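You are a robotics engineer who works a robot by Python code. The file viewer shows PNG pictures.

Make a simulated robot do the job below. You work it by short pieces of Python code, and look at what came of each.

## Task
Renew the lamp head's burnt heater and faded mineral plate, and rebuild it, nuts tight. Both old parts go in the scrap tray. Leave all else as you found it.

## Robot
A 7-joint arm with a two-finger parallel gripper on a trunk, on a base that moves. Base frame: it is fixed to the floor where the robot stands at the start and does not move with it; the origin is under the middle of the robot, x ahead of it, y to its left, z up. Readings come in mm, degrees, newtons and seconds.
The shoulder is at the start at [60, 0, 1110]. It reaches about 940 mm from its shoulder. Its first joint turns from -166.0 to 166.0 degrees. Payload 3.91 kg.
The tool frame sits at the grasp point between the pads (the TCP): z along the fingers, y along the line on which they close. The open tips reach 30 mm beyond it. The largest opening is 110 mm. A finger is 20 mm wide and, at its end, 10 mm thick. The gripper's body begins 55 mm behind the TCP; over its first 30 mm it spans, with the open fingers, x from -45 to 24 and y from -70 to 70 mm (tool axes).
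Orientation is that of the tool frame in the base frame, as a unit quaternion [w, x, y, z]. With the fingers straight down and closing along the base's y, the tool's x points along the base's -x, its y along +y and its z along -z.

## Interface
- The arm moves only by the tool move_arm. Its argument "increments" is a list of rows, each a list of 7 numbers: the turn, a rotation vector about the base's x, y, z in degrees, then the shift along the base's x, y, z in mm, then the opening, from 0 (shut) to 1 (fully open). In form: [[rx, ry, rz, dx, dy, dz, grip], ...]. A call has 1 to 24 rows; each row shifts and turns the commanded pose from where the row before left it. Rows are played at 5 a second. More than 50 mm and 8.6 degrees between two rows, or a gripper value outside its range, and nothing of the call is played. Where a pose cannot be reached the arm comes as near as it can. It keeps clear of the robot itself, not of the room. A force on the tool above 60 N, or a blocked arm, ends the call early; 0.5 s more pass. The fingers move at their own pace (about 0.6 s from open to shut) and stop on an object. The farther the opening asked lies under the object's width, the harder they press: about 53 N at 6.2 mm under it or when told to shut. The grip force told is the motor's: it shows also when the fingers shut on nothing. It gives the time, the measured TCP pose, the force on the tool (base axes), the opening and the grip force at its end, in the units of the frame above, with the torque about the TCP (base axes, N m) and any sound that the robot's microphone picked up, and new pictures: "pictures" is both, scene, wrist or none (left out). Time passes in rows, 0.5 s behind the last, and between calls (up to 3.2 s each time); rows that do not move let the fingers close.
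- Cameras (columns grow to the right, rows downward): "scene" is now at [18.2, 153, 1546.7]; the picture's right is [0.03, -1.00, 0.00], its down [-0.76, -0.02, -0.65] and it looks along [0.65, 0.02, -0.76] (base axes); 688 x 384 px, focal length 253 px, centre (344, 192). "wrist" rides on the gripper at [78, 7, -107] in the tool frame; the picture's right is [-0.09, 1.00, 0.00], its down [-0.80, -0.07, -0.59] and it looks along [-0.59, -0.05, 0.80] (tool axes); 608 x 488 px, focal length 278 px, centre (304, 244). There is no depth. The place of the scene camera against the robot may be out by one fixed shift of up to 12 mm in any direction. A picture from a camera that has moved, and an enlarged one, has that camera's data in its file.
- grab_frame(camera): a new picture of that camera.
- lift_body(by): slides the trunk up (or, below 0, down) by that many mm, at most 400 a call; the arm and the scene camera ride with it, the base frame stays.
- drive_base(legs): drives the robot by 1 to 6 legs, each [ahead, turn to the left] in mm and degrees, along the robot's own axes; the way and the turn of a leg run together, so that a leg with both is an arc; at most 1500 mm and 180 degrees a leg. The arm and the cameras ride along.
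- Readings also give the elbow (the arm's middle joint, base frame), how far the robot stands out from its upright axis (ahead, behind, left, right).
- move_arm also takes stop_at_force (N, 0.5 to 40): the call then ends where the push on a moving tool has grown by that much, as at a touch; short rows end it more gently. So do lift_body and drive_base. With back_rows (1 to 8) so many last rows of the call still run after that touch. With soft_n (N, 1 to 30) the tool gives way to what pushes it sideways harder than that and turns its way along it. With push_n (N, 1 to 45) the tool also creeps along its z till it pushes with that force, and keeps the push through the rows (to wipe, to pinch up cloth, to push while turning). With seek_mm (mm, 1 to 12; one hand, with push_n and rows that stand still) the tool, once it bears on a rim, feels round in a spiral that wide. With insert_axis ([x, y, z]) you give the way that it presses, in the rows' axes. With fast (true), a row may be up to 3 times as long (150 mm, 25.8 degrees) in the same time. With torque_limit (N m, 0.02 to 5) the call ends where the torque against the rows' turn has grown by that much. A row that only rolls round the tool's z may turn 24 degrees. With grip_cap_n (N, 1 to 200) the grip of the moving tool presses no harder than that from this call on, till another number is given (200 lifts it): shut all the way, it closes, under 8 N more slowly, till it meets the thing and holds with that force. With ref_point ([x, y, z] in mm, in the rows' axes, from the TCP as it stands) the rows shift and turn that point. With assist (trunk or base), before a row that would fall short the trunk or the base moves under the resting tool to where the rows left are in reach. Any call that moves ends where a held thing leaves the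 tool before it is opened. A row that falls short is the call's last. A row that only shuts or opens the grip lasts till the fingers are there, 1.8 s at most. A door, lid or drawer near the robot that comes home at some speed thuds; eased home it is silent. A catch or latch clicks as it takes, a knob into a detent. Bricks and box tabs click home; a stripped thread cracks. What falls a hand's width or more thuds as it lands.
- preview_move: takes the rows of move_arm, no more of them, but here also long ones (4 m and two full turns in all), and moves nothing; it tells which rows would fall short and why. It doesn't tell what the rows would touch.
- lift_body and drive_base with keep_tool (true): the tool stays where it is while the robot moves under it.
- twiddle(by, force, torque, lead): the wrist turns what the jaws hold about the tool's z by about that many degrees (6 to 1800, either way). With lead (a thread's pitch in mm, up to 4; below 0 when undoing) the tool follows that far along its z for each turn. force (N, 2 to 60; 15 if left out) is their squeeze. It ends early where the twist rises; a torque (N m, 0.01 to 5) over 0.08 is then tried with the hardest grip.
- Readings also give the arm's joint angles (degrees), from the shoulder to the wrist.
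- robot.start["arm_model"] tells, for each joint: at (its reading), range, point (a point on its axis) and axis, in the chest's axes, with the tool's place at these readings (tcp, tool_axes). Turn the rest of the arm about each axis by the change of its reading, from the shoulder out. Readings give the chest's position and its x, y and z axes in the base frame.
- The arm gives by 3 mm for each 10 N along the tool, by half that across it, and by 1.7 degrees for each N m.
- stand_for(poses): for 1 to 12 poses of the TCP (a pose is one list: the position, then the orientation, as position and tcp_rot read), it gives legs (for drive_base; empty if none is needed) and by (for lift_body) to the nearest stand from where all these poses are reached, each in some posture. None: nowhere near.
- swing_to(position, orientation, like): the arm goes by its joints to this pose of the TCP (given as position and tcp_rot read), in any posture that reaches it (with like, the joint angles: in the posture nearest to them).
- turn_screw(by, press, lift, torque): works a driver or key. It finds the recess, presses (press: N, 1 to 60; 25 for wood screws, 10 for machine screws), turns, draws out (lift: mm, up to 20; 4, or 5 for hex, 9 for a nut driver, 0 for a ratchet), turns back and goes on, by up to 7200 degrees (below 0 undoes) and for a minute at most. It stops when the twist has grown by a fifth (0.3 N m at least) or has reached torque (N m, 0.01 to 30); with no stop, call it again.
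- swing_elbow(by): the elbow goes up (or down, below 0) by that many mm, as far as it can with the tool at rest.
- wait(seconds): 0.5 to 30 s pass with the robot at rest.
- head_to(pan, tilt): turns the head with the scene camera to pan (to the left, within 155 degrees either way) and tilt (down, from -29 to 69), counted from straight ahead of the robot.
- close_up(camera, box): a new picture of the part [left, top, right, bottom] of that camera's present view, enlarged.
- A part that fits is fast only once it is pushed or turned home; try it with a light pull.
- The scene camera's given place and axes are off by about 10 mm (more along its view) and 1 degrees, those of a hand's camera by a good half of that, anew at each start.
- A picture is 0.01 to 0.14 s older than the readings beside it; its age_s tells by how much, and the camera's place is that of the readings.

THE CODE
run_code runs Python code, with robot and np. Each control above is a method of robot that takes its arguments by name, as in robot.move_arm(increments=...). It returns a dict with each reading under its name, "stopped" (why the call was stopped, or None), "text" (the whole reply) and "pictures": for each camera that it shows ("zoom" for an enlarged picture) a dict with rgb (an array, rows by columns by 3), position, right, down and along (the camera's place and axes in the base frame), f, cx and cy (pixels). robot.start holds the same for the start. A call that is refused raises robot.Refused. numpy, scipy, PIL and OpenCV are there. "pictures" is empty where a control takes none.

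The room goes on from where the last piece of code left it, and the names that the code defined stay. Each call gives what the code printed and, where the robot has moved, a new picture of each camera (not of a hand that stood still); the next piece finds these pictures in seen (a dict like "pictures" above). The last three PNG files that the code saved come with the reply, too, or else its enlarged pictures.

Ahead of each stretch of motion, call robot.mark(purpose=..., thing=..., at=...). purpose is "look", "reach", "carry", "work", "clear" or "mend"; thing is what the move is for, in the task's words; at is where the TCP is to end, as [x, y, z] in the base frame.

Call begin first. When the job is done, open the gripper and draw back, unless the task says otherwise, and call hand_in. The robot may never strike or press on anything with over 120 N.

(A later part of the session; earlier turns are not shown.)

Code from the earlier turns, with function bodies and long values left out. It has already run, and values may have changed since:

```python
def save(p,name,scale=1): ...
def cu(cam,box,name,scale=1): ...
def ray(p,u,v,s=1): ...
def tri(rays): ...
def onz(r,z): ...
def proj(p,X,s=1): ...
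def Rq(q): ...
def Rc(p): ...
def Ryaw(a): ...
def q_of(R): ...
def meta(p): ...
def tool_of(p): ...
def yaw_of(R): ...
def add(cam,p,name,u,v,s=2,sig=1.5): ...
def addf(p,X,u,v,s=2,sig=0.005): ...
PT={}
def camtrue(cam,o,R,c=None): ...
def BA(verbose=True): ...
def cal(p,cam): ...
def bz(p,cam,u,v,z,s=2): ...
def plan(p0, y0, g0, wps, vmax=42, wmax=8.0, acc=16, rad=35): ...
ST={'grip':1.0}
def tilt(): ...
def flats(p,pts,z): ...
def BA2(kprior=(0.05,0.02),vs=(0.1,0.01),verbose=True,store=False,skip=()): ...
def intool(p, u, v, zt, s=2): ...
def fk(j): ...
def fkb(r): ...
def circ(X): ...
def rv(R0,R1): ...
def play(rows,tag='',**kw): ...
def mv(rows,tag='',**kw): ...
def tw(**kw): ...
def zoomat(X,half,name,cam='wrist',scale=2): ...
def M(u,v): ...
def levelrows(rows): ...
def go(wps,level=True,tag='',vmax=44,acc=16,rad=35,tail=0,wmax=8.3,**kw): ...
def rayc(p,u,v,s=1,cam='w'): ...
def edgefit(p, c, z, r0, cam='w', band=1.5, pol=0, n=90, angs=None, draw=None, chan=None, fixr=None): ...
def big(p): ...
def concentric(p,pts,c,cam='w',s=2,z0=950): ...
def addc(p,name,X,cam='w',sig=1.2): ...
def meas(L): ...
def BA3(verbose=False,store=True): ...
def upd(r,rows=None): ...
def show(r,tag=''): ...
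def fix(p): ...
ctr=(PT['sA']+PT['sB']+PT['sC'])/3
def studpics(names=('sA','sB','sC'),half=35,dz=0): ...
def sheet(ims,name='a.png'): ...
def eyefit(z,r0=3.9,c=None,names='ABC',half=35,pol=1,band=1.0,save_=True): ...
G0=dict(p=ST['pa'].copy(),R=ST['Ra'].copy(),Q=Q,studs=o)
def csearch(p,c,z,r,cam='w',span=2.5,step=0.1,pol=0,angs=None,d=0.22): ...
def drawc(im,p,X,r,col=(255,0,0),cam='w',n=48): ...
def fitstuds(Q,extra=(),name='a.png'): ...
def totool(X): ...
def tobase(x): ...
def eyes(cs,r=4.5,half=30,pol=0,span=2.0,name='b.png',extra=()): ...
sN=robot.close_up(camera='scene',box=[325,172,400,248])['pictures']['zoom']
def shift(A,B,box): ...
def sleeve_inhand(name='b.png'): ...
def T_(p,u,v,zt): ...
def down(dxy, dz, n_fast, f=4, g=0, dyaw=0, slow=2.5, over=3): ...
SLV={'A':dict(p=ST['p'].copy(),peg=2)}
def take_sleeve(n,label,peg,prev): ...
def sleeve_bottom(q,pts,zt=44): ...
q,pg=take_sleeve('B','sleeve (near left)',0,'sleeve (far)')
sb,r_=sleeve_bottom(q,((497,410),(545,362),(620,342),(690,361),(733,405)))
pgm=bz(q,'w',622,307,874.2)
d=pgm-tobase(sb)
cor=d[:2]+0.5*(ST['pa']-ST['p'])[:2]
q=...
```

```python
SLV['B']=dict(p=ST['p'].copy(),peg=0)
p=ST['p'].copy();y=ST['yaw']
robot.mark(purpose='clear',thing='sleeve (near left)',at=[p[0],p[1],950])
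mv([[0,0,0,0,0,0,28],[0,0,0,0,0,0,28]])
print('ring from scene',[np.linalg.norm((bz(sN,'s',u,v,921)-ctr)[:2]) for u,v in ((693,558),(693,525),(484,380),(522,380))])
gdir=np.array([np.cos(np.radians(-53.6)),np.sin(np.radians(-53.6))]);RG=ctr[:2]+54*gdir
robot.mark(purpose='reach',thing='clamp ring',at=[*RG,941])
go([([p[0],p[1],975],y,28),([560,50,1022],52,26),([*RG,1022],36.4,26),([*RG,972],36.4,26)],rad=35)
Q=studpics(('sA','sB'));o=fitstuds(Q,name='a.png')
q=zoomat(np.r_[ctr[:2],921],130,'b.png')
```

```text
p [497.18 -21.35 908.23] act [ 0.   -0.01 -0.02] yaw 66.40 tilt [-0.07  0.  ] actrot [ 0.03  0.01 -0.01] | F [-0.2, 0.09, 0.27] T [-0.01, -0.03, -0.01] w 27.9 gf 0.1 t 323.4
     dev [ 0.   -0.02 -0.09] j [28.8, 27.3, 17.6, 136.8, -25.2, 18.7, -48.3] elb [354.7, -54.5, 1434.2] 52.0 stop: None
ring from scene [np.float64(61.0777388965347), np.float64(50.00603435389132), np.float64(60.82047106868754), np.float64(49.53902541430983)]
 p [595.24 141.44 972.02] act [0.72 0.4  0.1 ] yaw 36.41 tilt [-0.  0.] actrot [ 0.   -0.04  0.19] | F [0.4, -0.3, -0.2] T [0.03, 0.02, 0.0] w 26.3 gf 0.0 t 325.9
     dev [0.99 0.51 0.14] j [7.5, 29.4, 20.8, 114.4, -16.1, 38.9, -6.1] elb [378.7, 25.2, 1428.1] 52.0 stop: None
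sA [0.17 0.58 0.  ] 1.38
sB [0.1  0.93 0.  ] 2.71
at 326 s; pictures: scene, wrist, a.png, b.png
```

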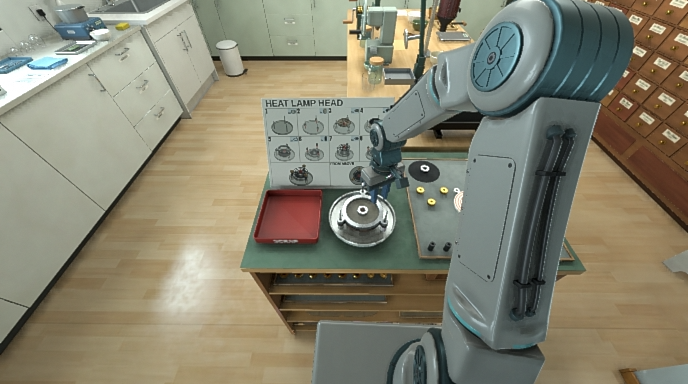

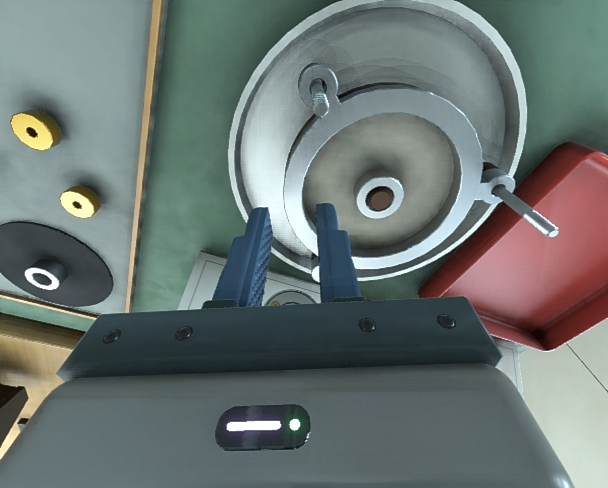

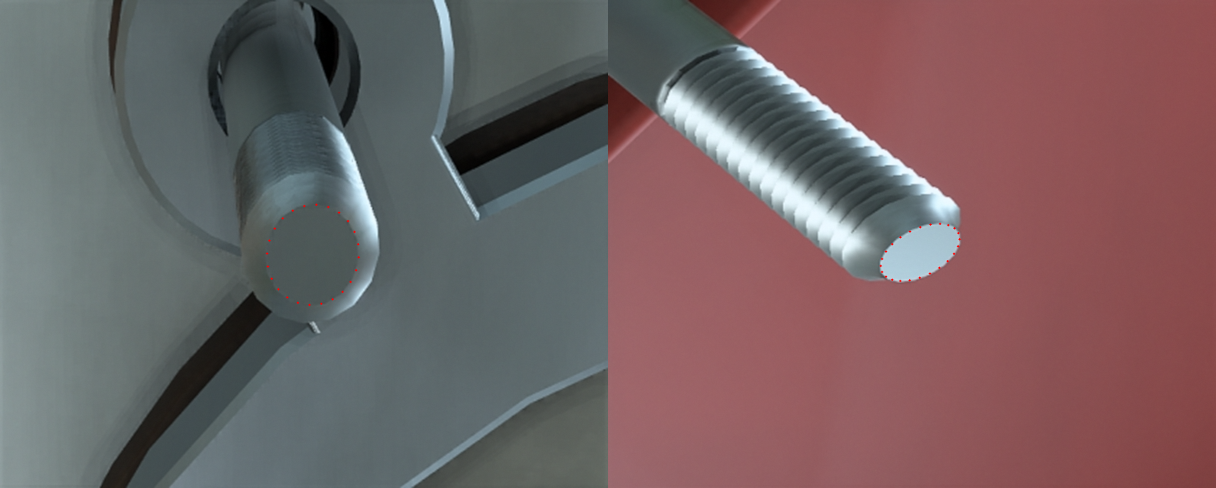

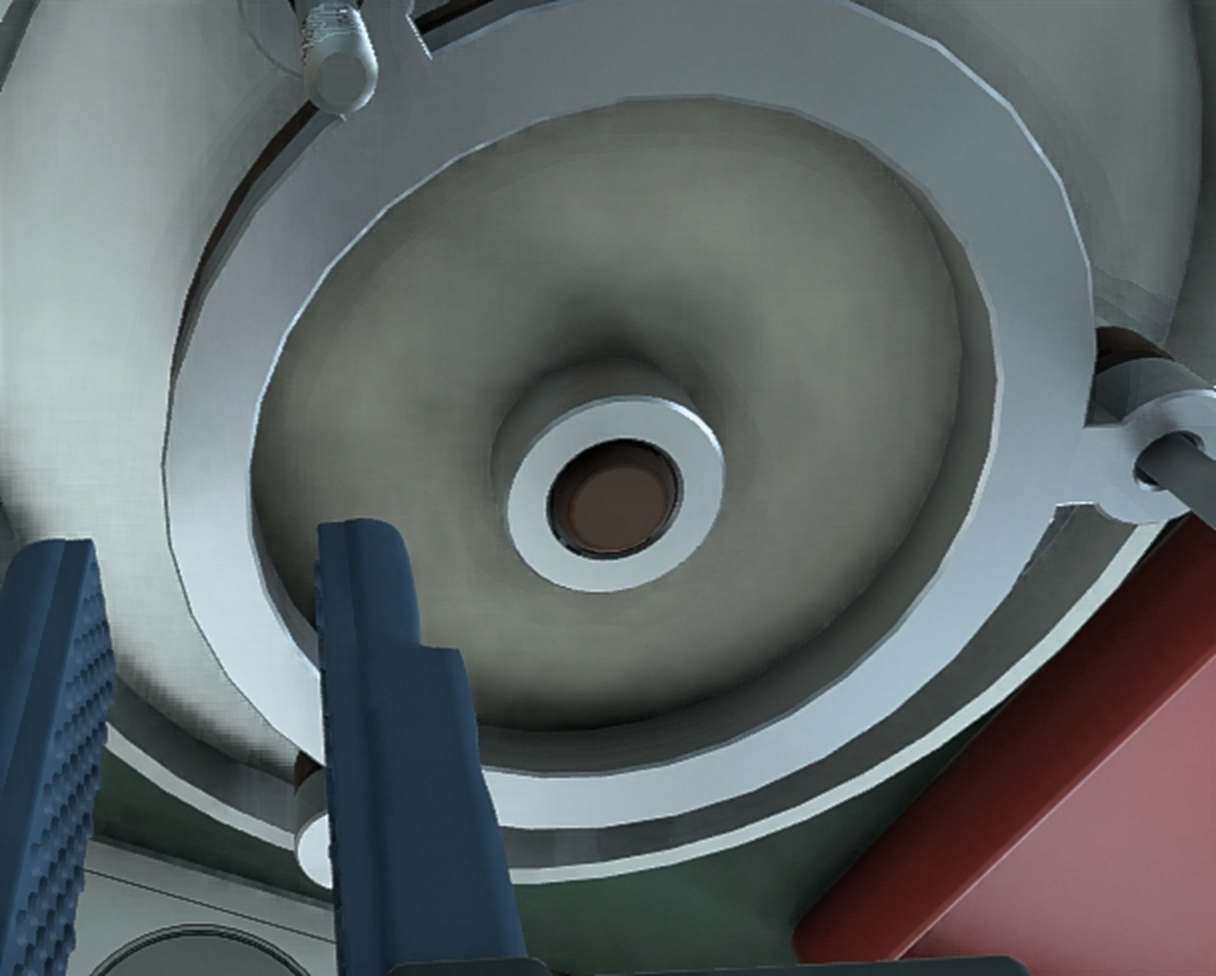

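```python
for n in ('sA','sB'): addc(Q[n],n,o[n],sig=2)
for n in ('sA','sB','sC'): addc(G0['Q'][n],n,G0['studs'][n],sig=2)
VV=BA3()
ctr=(PT['sA']+PT['sB']+PT['sC'])/3;print(ctr)
o=fitstuds(Q)
inner=[(250,470),(257,405),(330,270),(455,160),(625,99),(800,113),(920,190),(993,310),(997,450),(945,570),(850,675),(730,745),(560,777)]
outer=[(166,470),(178,570),(230,680),(940,45),(1060,175),(1092,270),(1020,580),(900,712),(760,792),(600,828),(250,210)]
for z in (920,921.3): print(z,circ([bz(q,'w',u,v,z) for u,v in inner]),circ([bz(q,'w',u,v,z) for u,v in outer]))
print('hub',[ (z,edgefit(q,ctr,z,14.3,pol=-1,band=2)) for z in (922,924)])
```

```text
cost 36.8 rms 0.53 w [ 5.16 -4.93 -7.92 -0.13  0.25 -0.6 ] [0.24 0.33 0.53 0.07 0.05 0.06] s [-1.05  9.29 19.71  0.75 -0.67 -0.26]
 bad [('hC', 2, 1.4), ('hB', 4, 1.0), ('hpin', 0, 1.0), ('hpin', 7, 1.0), ('peg2', 1, 0.9)] fing [ 0.1   0.01 -0.85 -0.04  0.39  0.46 -0.78  0.27  0.41 -0.08 -1.05  0.05  0.45  0.68  0.48 -0.08 -1.09 -0.09  0.52  0.48]
  view w [ 528.84  101.27 1079.07] [-0.03 -0.3  -0.03 -0.02  0.    0.04]
  view w [ 525.31  117.25 1096.36] [-0.07 -0.61 -0.22 -0.04  0.01 -0.08]
  {'cardBR': [721.56, 104.06, 860.72], 'hA': [610.59, -143.91, 872.71], 'hB': [691.55, -243.19, 872.69], 'hC': [737.07, -123.51, 872.64], 'hpin': [679.66, -170.33, 892.04], 'nA': [533.5, 117.18, 972.48], 'nB': [519.24, 244.45, 972.48], 'nC': [636.41, 193.14, 972.46], 'peg0': [496.87, -21.59, 874.3], 'peg3': [516.18, -154.98, 874.32], 'plate': [821.67, -17.54, 881.48], 'sA': [533.5, 117.35, 970.34], 'sB': [519.15, 244.46, 970.41], 'sC': [636.42, 193.3, 970.42]}
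[563.02 185.03 970.39]
sA [0.03 0.38 0.  ] 1.39
sB [0.17 0.47 0.  ] 2.72
920 (array([563.58, 186.72]), np.float64(50.82823535201632)) (array([563.42, 186.79]), np.float64(62.43481760104601))
921.3 (array([563.22, 186.03]), np.float64(50.42159830799903)) (array([563.07, 186.1 ]), np.float64(61.93532535038605))
hub [(922, (array([563.76, 186.43, 922.  ]), np.float64(14.576691262274387), 71, 90)), (924, (array([563.19, 185.36, 924.  ]), np.float64(14.398362839562013), 70, 90))]
at 326 s; pictures: a.png
```

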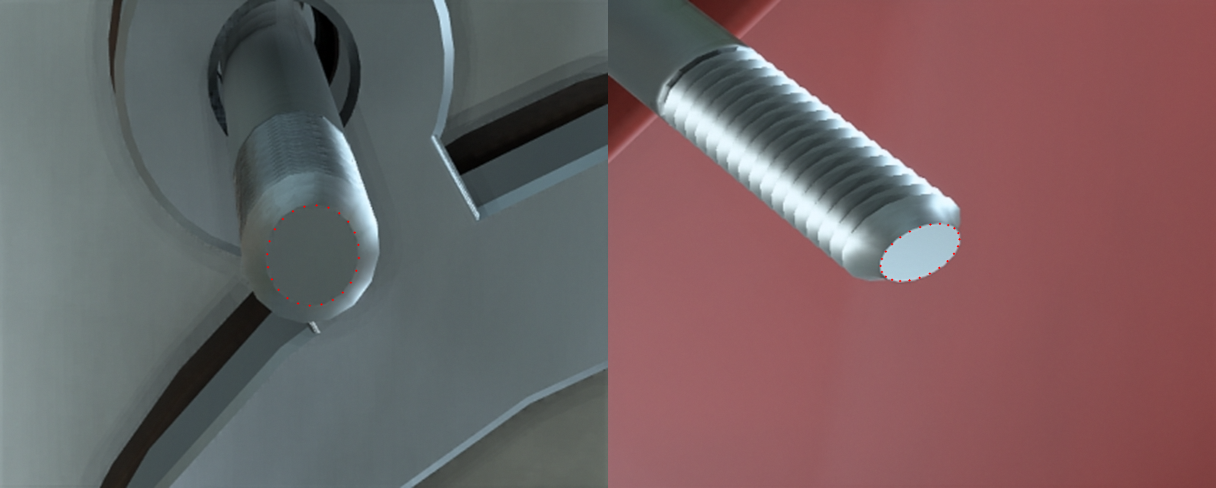

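```python
RG=np.array([563.05,185.3])+55.3*gdir
r=go([([*RG,941],36.4,24)],vmax=16,acc=8)
r=mv([[0,0,0,0,0,0,0]],grip_cap_n=200)
R0_=dict(p=ST['pa'].copy(),R=ST['Ra'].copy(),c=ST['p'].copy())
E0=eyes({n:np.r_[PT['s'+n][:2],922.3] for n in 'AB'},name='a.png')
robot.mark(purpose='carry',thing='clamp ring',at=[*RG,1012])
r=go([([*RG,946],36.4,0)],vmax=3,acc=3,tail=2,level=False,stop_at_force=12)
E1=eyes({n:np.r_[PT['s'+n][:2],927.3] for n in 'AB'},name='b.png')
```

```text
p [595.91 140.9  941.12] act [0.04 0.16 0.11] yaw 36.46 tilt [ 0.02 -0.02] actrot [-0.04  0.04  0.13] | F [-0.3, -0.3, -0.2] T [-0.02, 0.01, 0.01] w 24.8 gf 0.1 t 327.0
     dev [0.11 0.42 0.33] j [6.1, 32.8, 19.0, 115.1, -18.0, 35.0, -4.6] elb [394.2, 29.0, 1414.4] 52.0 stop: None
 p [595.89 140.89 940.94] act [-0.02 -0.02 -0.23] yaw 36.56 tilt [ 0.03 -0.04] actrot [-0.03  0.05  0.24] | F [0.07, -0.06, -0.12] T [-0.01, 0.02, 0.13] w 11.3 gf 53.0 t 327.5
     dev [-0.06 -0.05 -0.6 ] j [6.1, 32.9, 19.0, 115.1, -18.1, 35.0, -4.8] elb [394.2, 29.0, 1414.4] 52.0 stop: None
A [532.58 118.22 922.3 ] tool [64.2  19.77 18.54] 1.92
B [519.89 245.12 922.3 ] tool [ -1.65 128.99  18.42] 2.42
 p [595.73 140.89 945.84] act [-0.2   0.17 -0.24] yaw 36.49 tilt [ 0.01 -0.04] actrot [0.04 0.01 0.23] | F [-0.26, -0.48, -2.2] T [-0.15, -0.08, 0.24] w 11.3 gf 52.8 t 328.7
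     dev [-0.52  0.41 -0.63] j [6.4, 32.3, 19.3, 115.2, -17.7, 35.3, -5.1] elb [392.3, 23.2, 1415.0] 52.0 stop: None
A [532.17 118.52 927.3 ] tool [64.25 19.8  18.34] 1.97
B [519.72 245.03 927.3 ] tool [ -1.4  128.65  18.41] 2.39
at 329 s; pictures: scene, wrist, a.png, b.png
```

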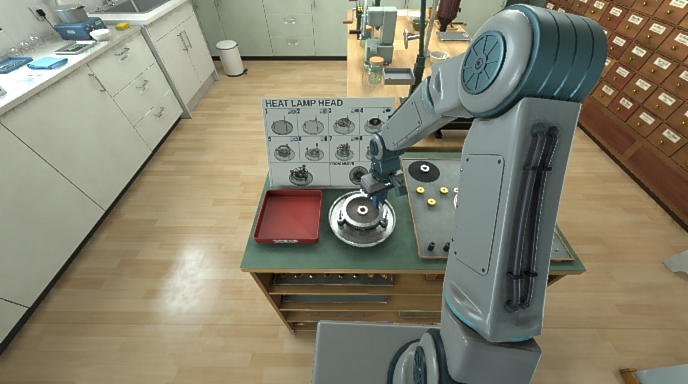

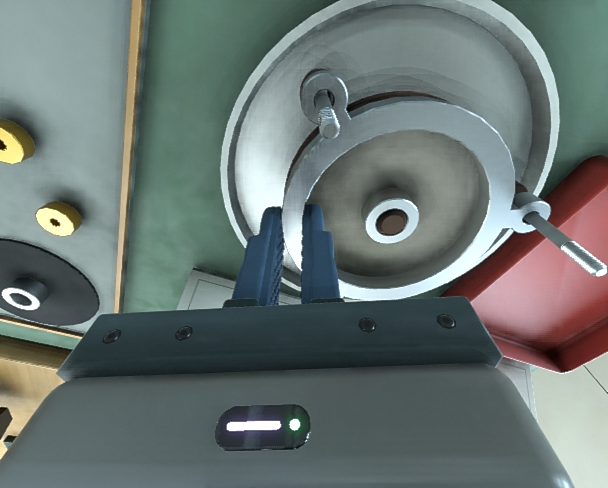

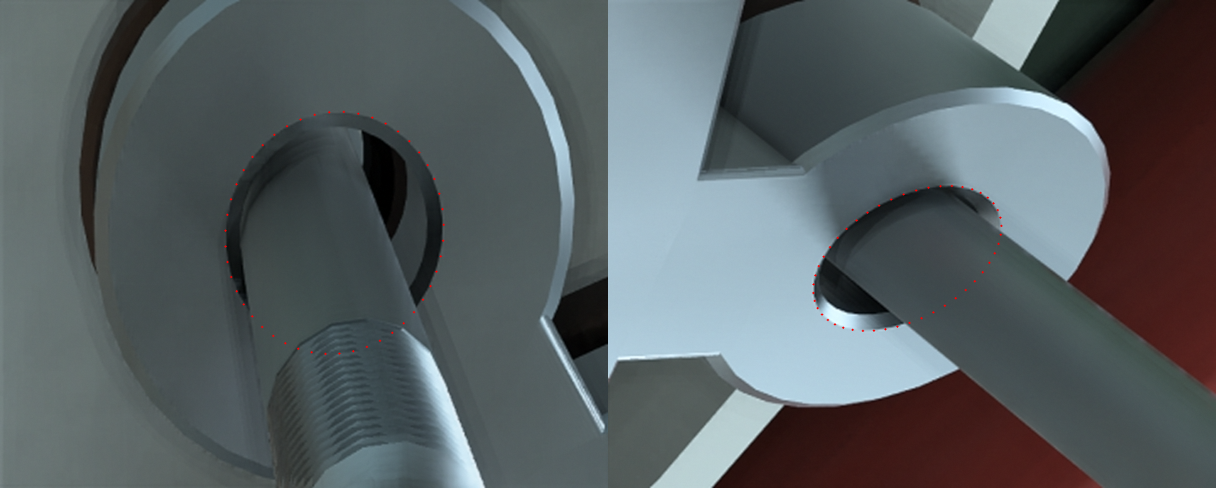

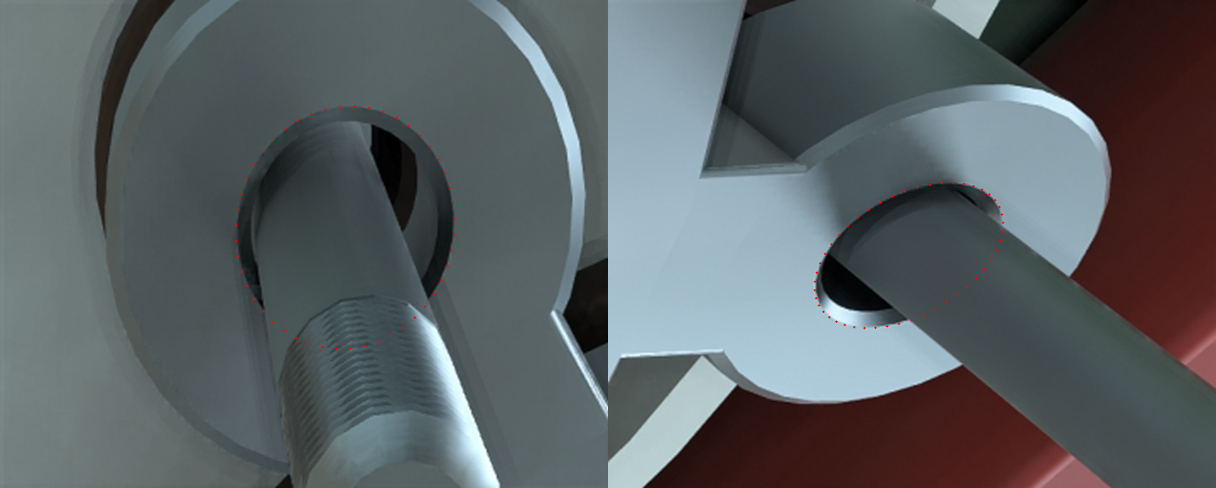

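```python
r=mv([[0,0,0.5,0.52,0.28,2,0],[0,0,0.5,0.52,0.28,4,0]]+[[0,0,0,0,0,5,0]]*6+[[0,0,0,0,0,2,0]],stop_at_force=10)
zr=922.3+ST['pa'][2]-R0_['p'][2]
E1=eyes({n:np.r_[PT['s'+n][:2],zr] for n in 'AB'},name='b.png')
Q=studpics(('sA','sB'));o=fitstuds(Q,name='a.png')
print([E1[n]-o['s'+n] for n in 'AB'])
```

```text
p [596.85 141.44 984.03] act [ 0.14 -0.01  0.32] yaw 37.50 tilt [ 0.02 -0.01] actrot [-0.02 -0.07  0.03] | F [-1.5, 0.2, -1.7] T [-0.05, 0.0, 0.09] w 11.3 gf 52.5 t 331.0
     dev [ 0.35 -0.01  0.81] j [8.1, 28.1, 21.4, 113.9, -15.4, 40.6, -7.8] elb [368.1, 23.8, 1431.1] 52.0 stop: None
A [533.84 118.26 965.94] tool [64.21 20.12 18.37] 2.13
B [520.28 244.32 965.94] tool [ -1.84 128.34  18.25] 2.42
sA [-0.11  0.77  0.  ] 1.30
sB [0.1  0.43 0.  ] 2.08
[array([ 0.45,  0.14, -4.39]), array([ 1.03, -0.57, -4.46])]
at 331 s; pictures: scene, wrist, b.png, a.png
```

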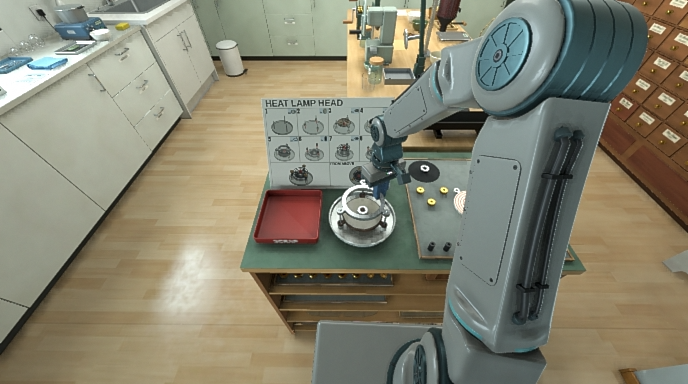

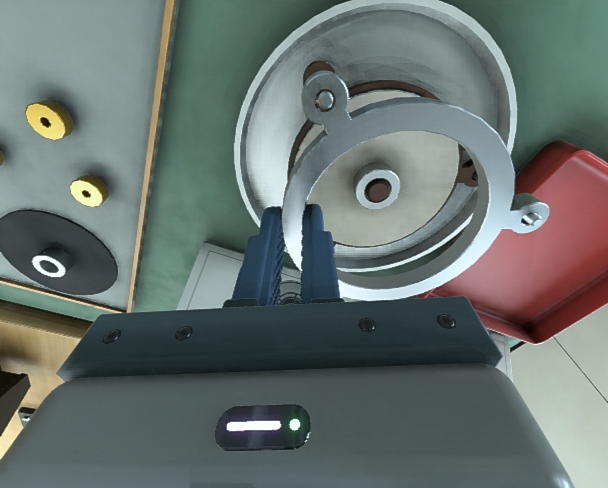

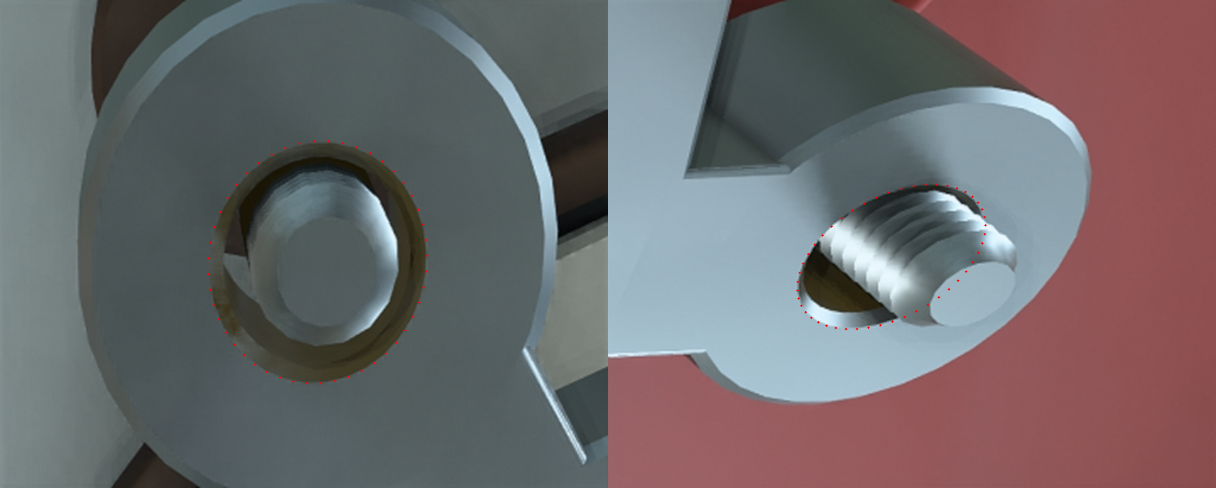

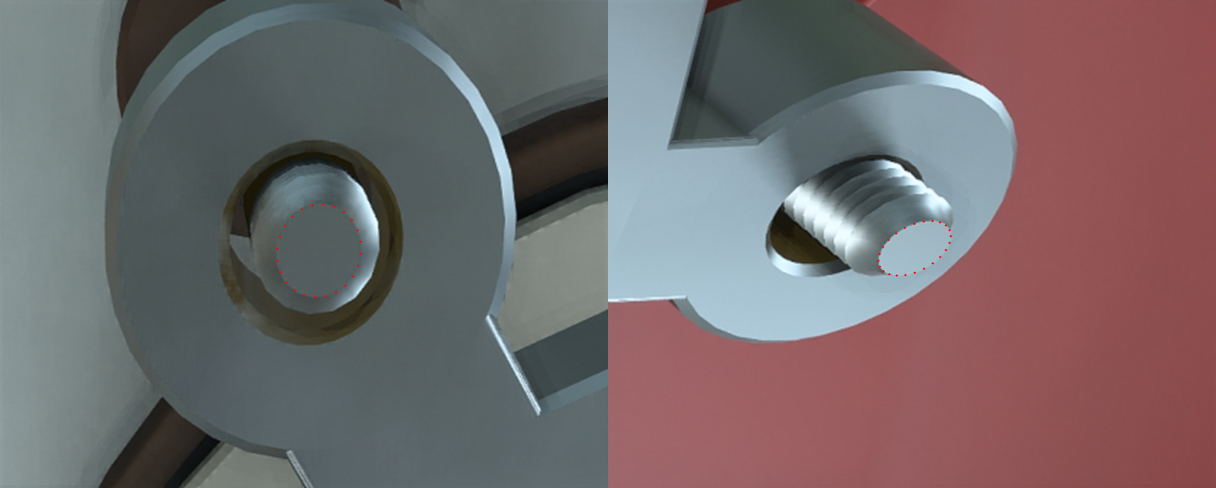

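```python
R0_['eyes']={n:totool(E1[n]) for n in 'AB'}
p=ST['p'].copy();RP=np.array([585.5,-61.0])+(p[:2]-ctr[:2]);print(RP)
robot.mark(purpose='carry',thing='clamp ring',at=[*RP,896.5])
r=mv([[0,0,0.1,-0.2,0.1,3,0],[0,0,0.1,-0.2,0.1,5,0]]+[[0,0,0,0,0,5,0]]*3,stop_at_force=10)
if not r['stopped']:
    p=ST['p'].copy();y=ST['yaw']
    r=go([([p[0],p[1],1022],y,0),([RP[0],RP[1]+10,1010],y,0),([*RP,960],y,0),([*RP,903],y,0)],rad=30,vmax=36,acc=12)
    q=zoomat(np.r_[600,-120,872],150,'a.png')
```

```text
[ 619.33 -104.59]
 p [ 596.48  141.49 1006.92] act [ 0.04 -0.28 -0.2 ] yaw 37.63 tilt [0.04 0.  ] actrot [-0.03 -0.04 -0.18] | F [-0.3, 0.2, -0.6] T [-0.08, -0.04, 0.02] w 11.3 gf 53.0 t 332.5
     dev [ 0.1  -0.69 -0.5 ] j [8.9, 25.8, 22.3, 113.1, -13.9, 43.6, -8.9] elb [355.7, 17.5, 1440.4] 52.0 stop: None
 p [ 619.27 -104.67  903.11] act [-0.55 -0.75  1.06] yaw 37.62 tilt [-0.01  0.01] actrot [ 0.21 -0.2  -0.21] | F [-0.5, -0.4, 0.6] T [0.02, -0.12, -0.01] w 11.2 gf 53.4 t 335.6
     dev [-0.7  -0.96  1.35] j [33.6, 38.7, 15.1, 111.5, -17.5, 31.8, -37.1] elb [398.2, -97.1, 1389.8] 52.0 stop: None
at 336 s; pictures: scene, wrist, a.png
```

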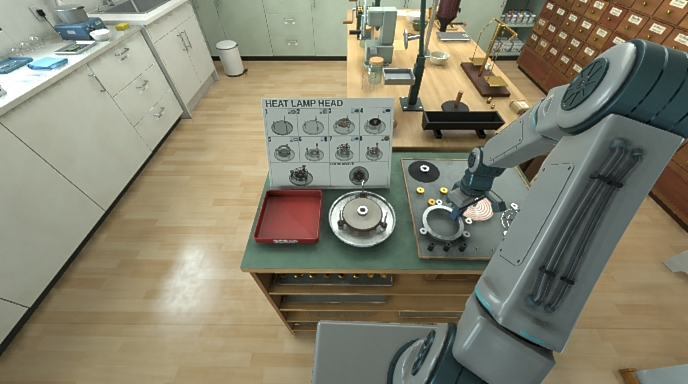

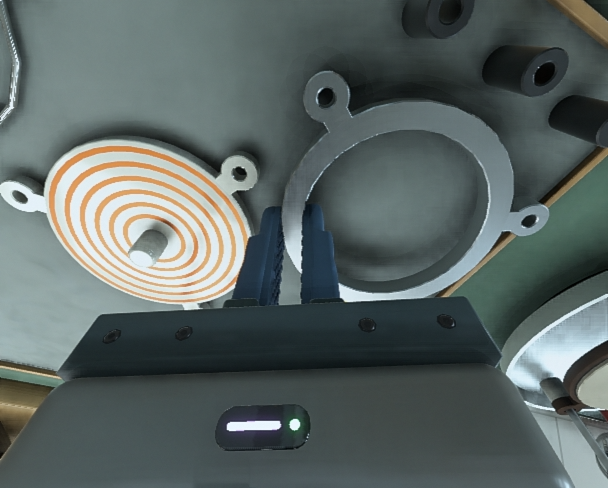

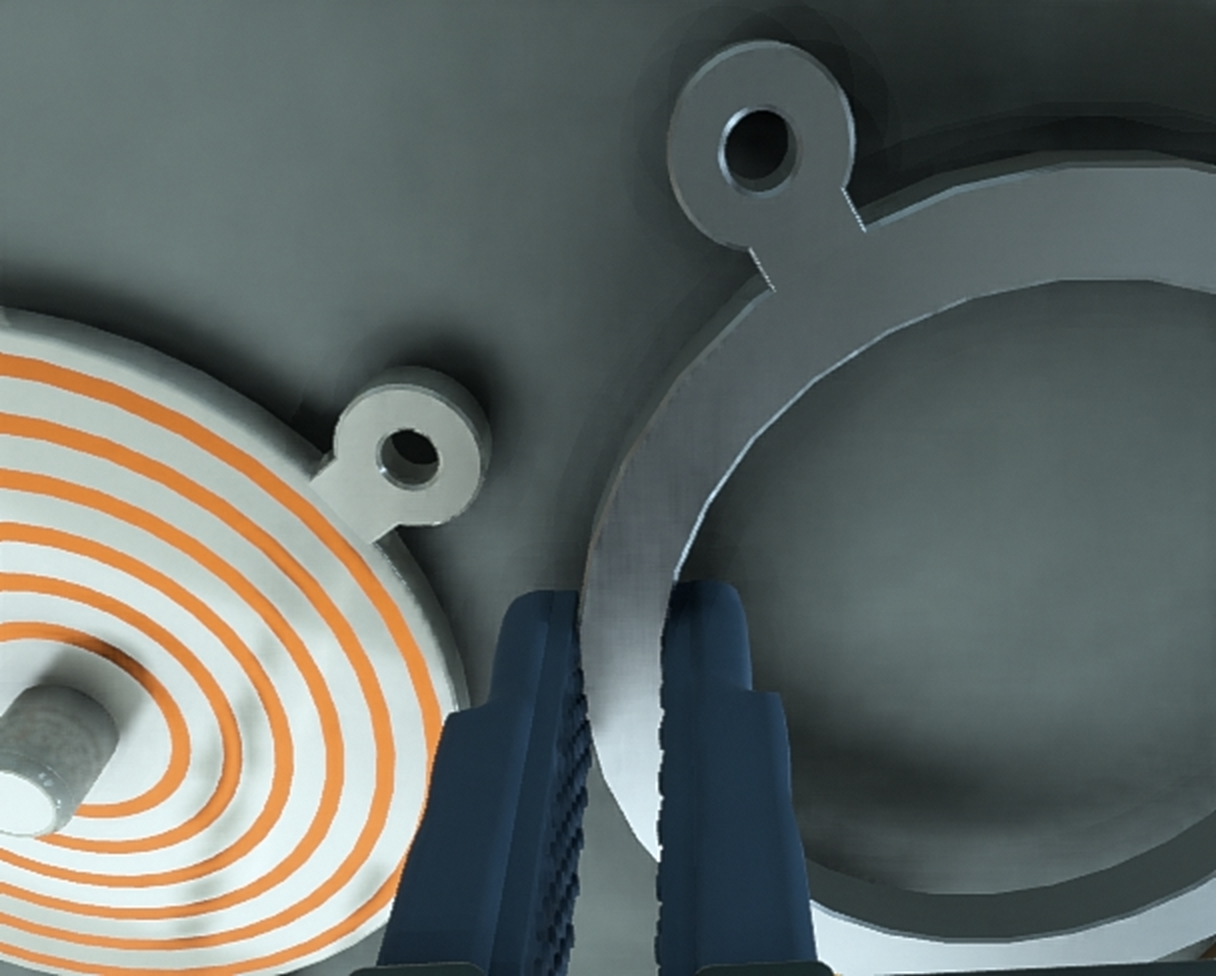

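```python
Wf=fix(ST['W'])
a,b=bz(Wf,'w',475,256,868,1),bz(Wf,'w',590,152,868,1);lug=tobase(R0_['eyes']['B']);u=(b-a)[:2]/np.linalg.norm((b-a)[:2]);w_=lug[:2]-a[:2]
print(a,b,lug,'dist',u[0]*w_[1]-u[1]*w_[0])
if abs(u[0]*w_[1]-u[1]*w_[0])>12:
    r=mv([[0,0,0,0,0,-2.5,0]]*2+[[0,0,0,0,0,-2,0]]*3,stop_at_force=4)
```

```text
[579.38  14.86 868.  ] [501.37   5.18 868.  ] [542.27  -2.3  886.04] dist 12.467323755299045
 p [ 619.37 -104.68  899.71] act [ 0.13 -0.01  0.  ] yaw 37.58 tilt [ 0.06 -0.07] actrot [-0.15  0.18 -0.11] | F [0.7, 0.0, -0.4] T [-0.07, -0.07, -0.04] w 10.9 gf 53.1 t 337.0
     dev [ 0.34 -0.02  7.6 ] j [32.7, 39.4, 14.4, 111.1, -17.9, 31.9, -36.5] elb [406.8, -94.3, 1383.8] 51.0 stop: stopped in row 4: the force on the tool changed by as much as was asked; the commanded pose now lies on the row's line, as far along as the tool got
at 337 s; pictures: scene, wrist
```

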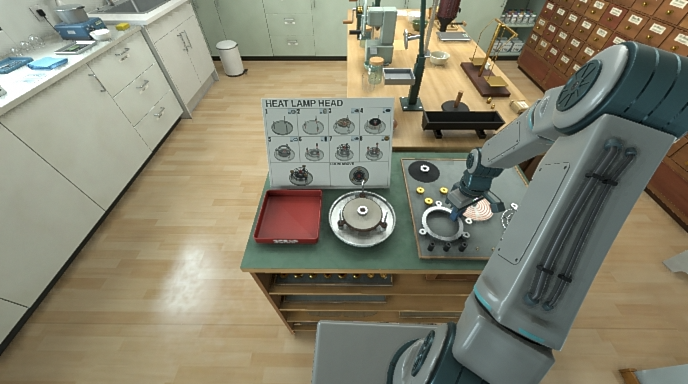

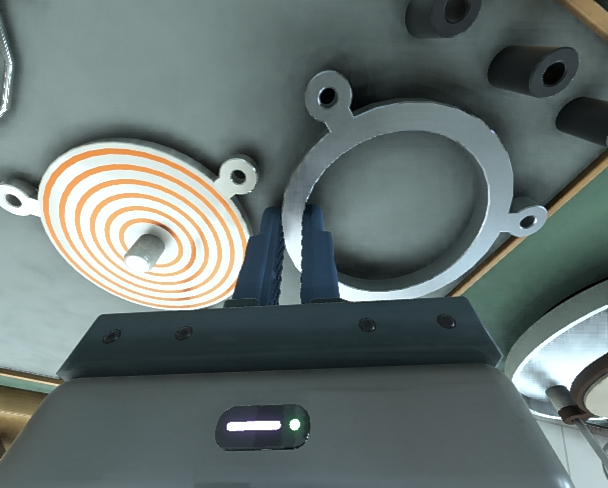

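```python
E2=eyes({n:tobase(R0_['eyes'][n]) for n in 'AB'},span=3.5,half=45,name='b.png')
q=zoomat(tobase([-20,75,25]),130,'a.png')
s7=zoomat(np.r_[585,-61,870],35,'c.png',cam='scene')
```

```text
A [ 554.69 -127.27  881.69] tool [65.07 21.5  18.37] 1.63
B [544.54  -0.66 881.42] tool [ -3.88 128.16  18.24] 2.52
at 337 s; pictures: b.png, a.png, c.png
```

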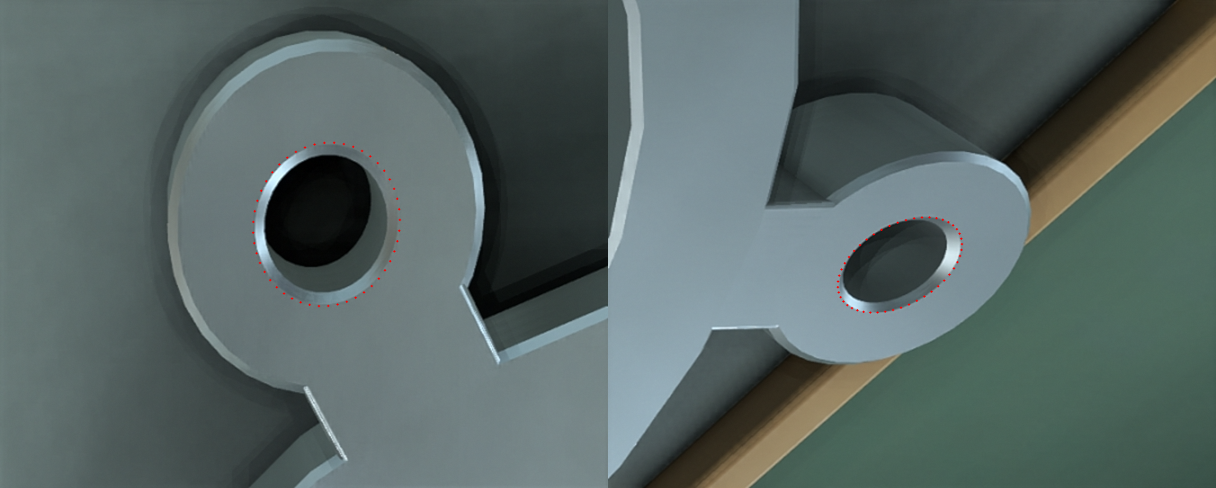

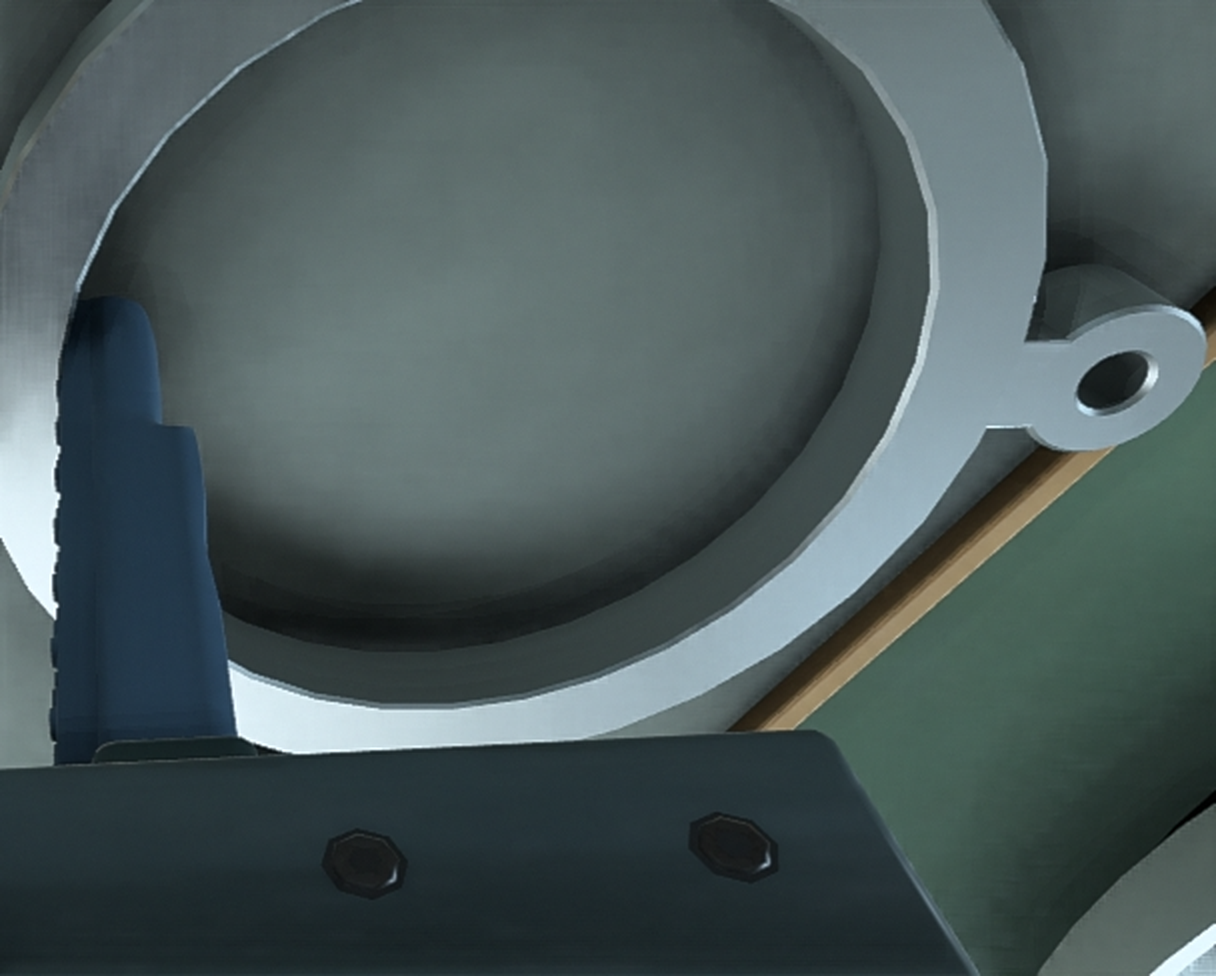

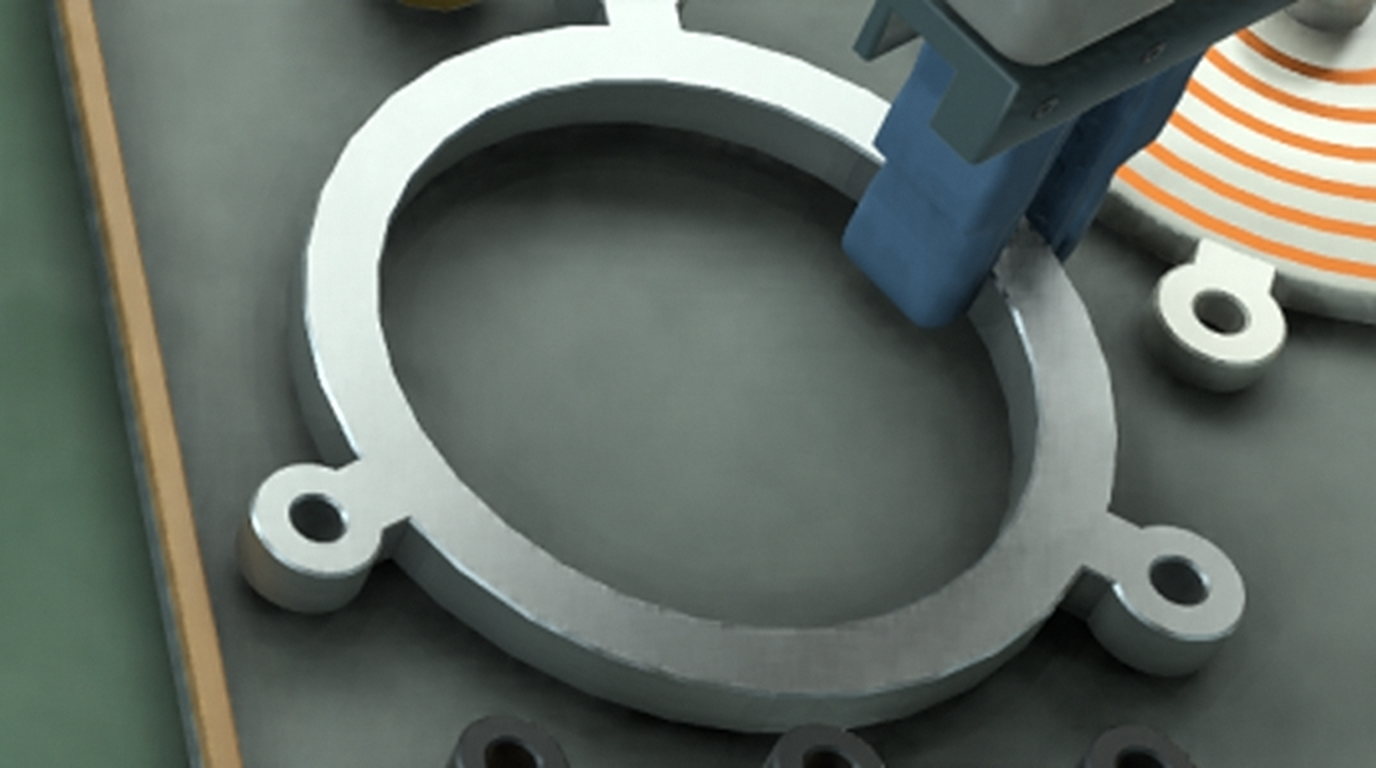

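```python
qa=zoomat(E2['A'],45,None);qb=zoomat(E2['B'],45,None)
for n,qq,uv in (('A',qa,(1178,581)),('B',qb,(319,517))):
    print(n,tri([rayc(qq,*proj(cal(qq,'w'),E2[n],2),2),rayc(s7,*uv,2,'s')]))
print('heater hA via scene',bz(s7,'s',1221,312,872.7),PT['hA'])
top=[(120,205),(240,70),(862,75),(905,135),(936,210),(938,290),(917,375),(893,440),(850,502),(795,562),(720,618),(640,660),(560,688),(460,707),(380,707),(300,692),(240,668)]
bot=[(878,180),(879,260),(865,330),(838,395),(790,465),(700,548),(620,598),(520,635),(420,652),(330,644),(240,620)]
for z in (879,881.5):
    c,r_=circ([bz(q,'w',u,v,z) for u,v in top]);print(z,c,r_,np.round([np.linalg.norm(bz(q,'w',u,v,z)[:2]-c)-r_ for u,v in top],1))
    print('  bottom',concentric(q,bot,np.r_[c,0],z0=868))
```

```text
A (array([ 554.42, -127.4 ,  879.06]), [0.71, 0.71])
B (array([544.17,  -0.1 , 880.54]), [0.47, 0.47])
heater hA via scene [ 610.55 -144.77  872.7 ] [ 610.59 -143.91  872.71]
879 [588.   -58.53] 51.16542003391695 [-0.1  0.7 -0.3 -0.3  0.1 -0.1 -0.5  0.2  0.1  0.3  0.2  0.1  0.1  0.3  0.2 -0.2 -0.8]
  bottom (array([868.08,  50.15]), array([ 0.17, -0.18, -0.21, -0.17, -0.29, -0.45, -0.06,  0.11,  0.61,  0.05,  0.41]))
881.5 [587.15 -60.19] 50.19354087908646 [-0.1  0.7 -0.3 -0.3  0.1 -0.1 -0.5  0.2  0.1  0.3  0.2  0.1  0.1  0.3  0.2 -0.2 -0.8]
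  bottom (array([870.79,  49.2 ]), array([ 0.17, -0.18, -0.21, -0.17, -0.28, -0.44, -0.06,  0.11,  0.6 ,  0.05,  0.41]))
at 337 s; pictures: 217_zoom.png, 218_zoom.png
```

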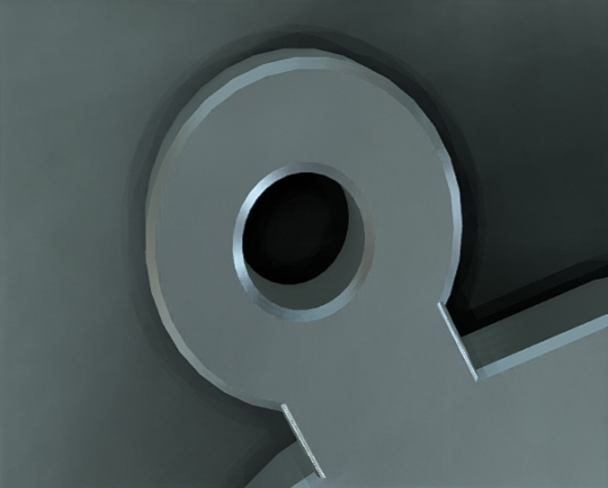

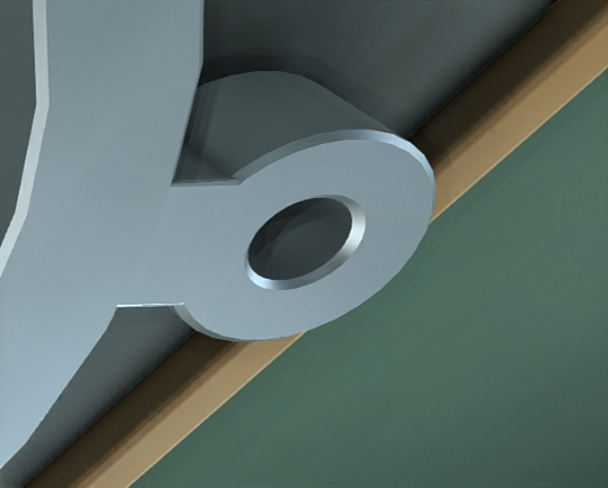

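```python
r=mv([[0,0,0,0,0,-1.5,0]]*6,stop_at_force=5)
```

```text
p [ 619.54 -104.68  896.35] act [ 0.2 -0.   0. ] yaw 37.52 tilt [ 0.01 -0.2 ] actrot [ 0.1   0.31 -0.14] | F [0.1, 0.2, -1.0] T [0.04, 0.04, 0.05] w 10.6 gf 52.4 t 338.5
     dev [ 0.56 -0.01  5.65] j [32.8, 40.0, 14.5, 110.7, -17.7, 32.1, -36.7] elb [407.8, -98.2, 1380.5] 51.0 stop: stopped in row 5: the force on the tool changed by as much as was asked; the commanded pose now lies on the row's line, as far along as the tool got
at 339 s; pictures: scene, wrist
```

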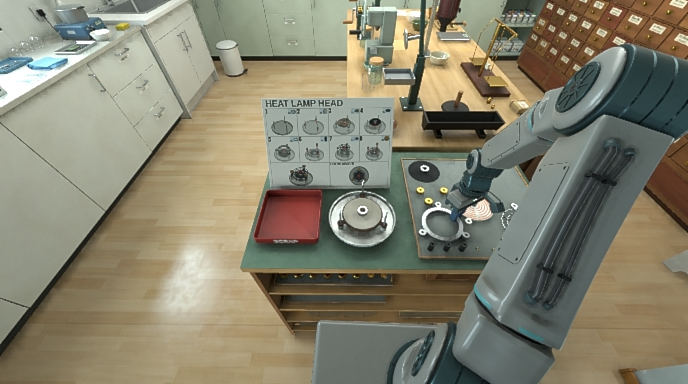

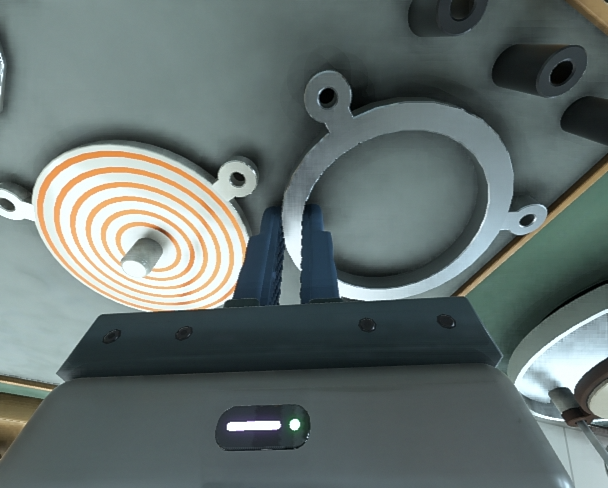

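```python
RPK=dict(p=ST['p'].copy(),yaw=ST['yaw'])
p=ST['p'].copy();y=ST['yaw']
robot.mark(purpose='clear',thing='clamp ring',at=[p[0],p[1],925])
mv([[0,0,0,0,0,0,22],[0,0,0,0,0,0,22]])
RPK['eyes']=eyes({n:tobase(totool(E2[n])*[1,1,0]+[0,0,19.5]) for n in 'AB'},span=3.5,half=45,name='c.png')
robot.mark(purpose='reach',thing='faded mineral plate',at=[*ctr[:2],942])
go([([p[0],p[1],960],y,22),([585,70,1025],40,42),([*ctr[:2],1025],40,44),([*ctr[:2],985],40,44)],rad=35)
tq=cu('wrist',[380,100,608,300],'a.png',2);tq=fix(tq)
ts=cu('scene',[245,180,335,252],'b.png',2)
```

```text
p [ 619.45 -104.75  896.07] act [-0.14 -0.1  -0.14] yaw 37.47 tilt [-0.04 -0.2 ] actrot [ 0.13  0.01 -0.12] | F [0.02, 0.02, 0.03] T [0.0, 0.0, 0.01] w 22.4 gf 0.1 t 339.3
     dev [-0.36 -0.27 -0.55] j [33.1, 40.0, 14.6, 111.0, -17.7, 31.5, -36.8] elb [408.6, -97.9, 1381.6] 51.0 stop: None
A [ 554.87 -127.13  876.6 ] tool [64.72 21.3  19.5 ] 2.05
B [544.21   0.19 877.01] tool [ -4.06 128.97  19.5 ] 2.65
 p [563.03 185.07 984.95] act [ 0.05  0.31 -0.25] yaw 40.00 tilt [-0.    0.01] actrot [ 0.1  -0.14 -0.1 ] | F [-0.8, 0.1, 0.3] T [0.0, 0.0, 0.0] w 43.2 gf 0.1 t 342.1
     dev [ 0.07  0.4  -0.34] j [2.3, 26.3, 22.1, 117.4, -15.3, 38.8, -3.2] elb [358.2, 42.8, 1439.3] 51.0 stop: None
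at 342 s; pictures: scene, wrist, c.png, a.png, b.png
```

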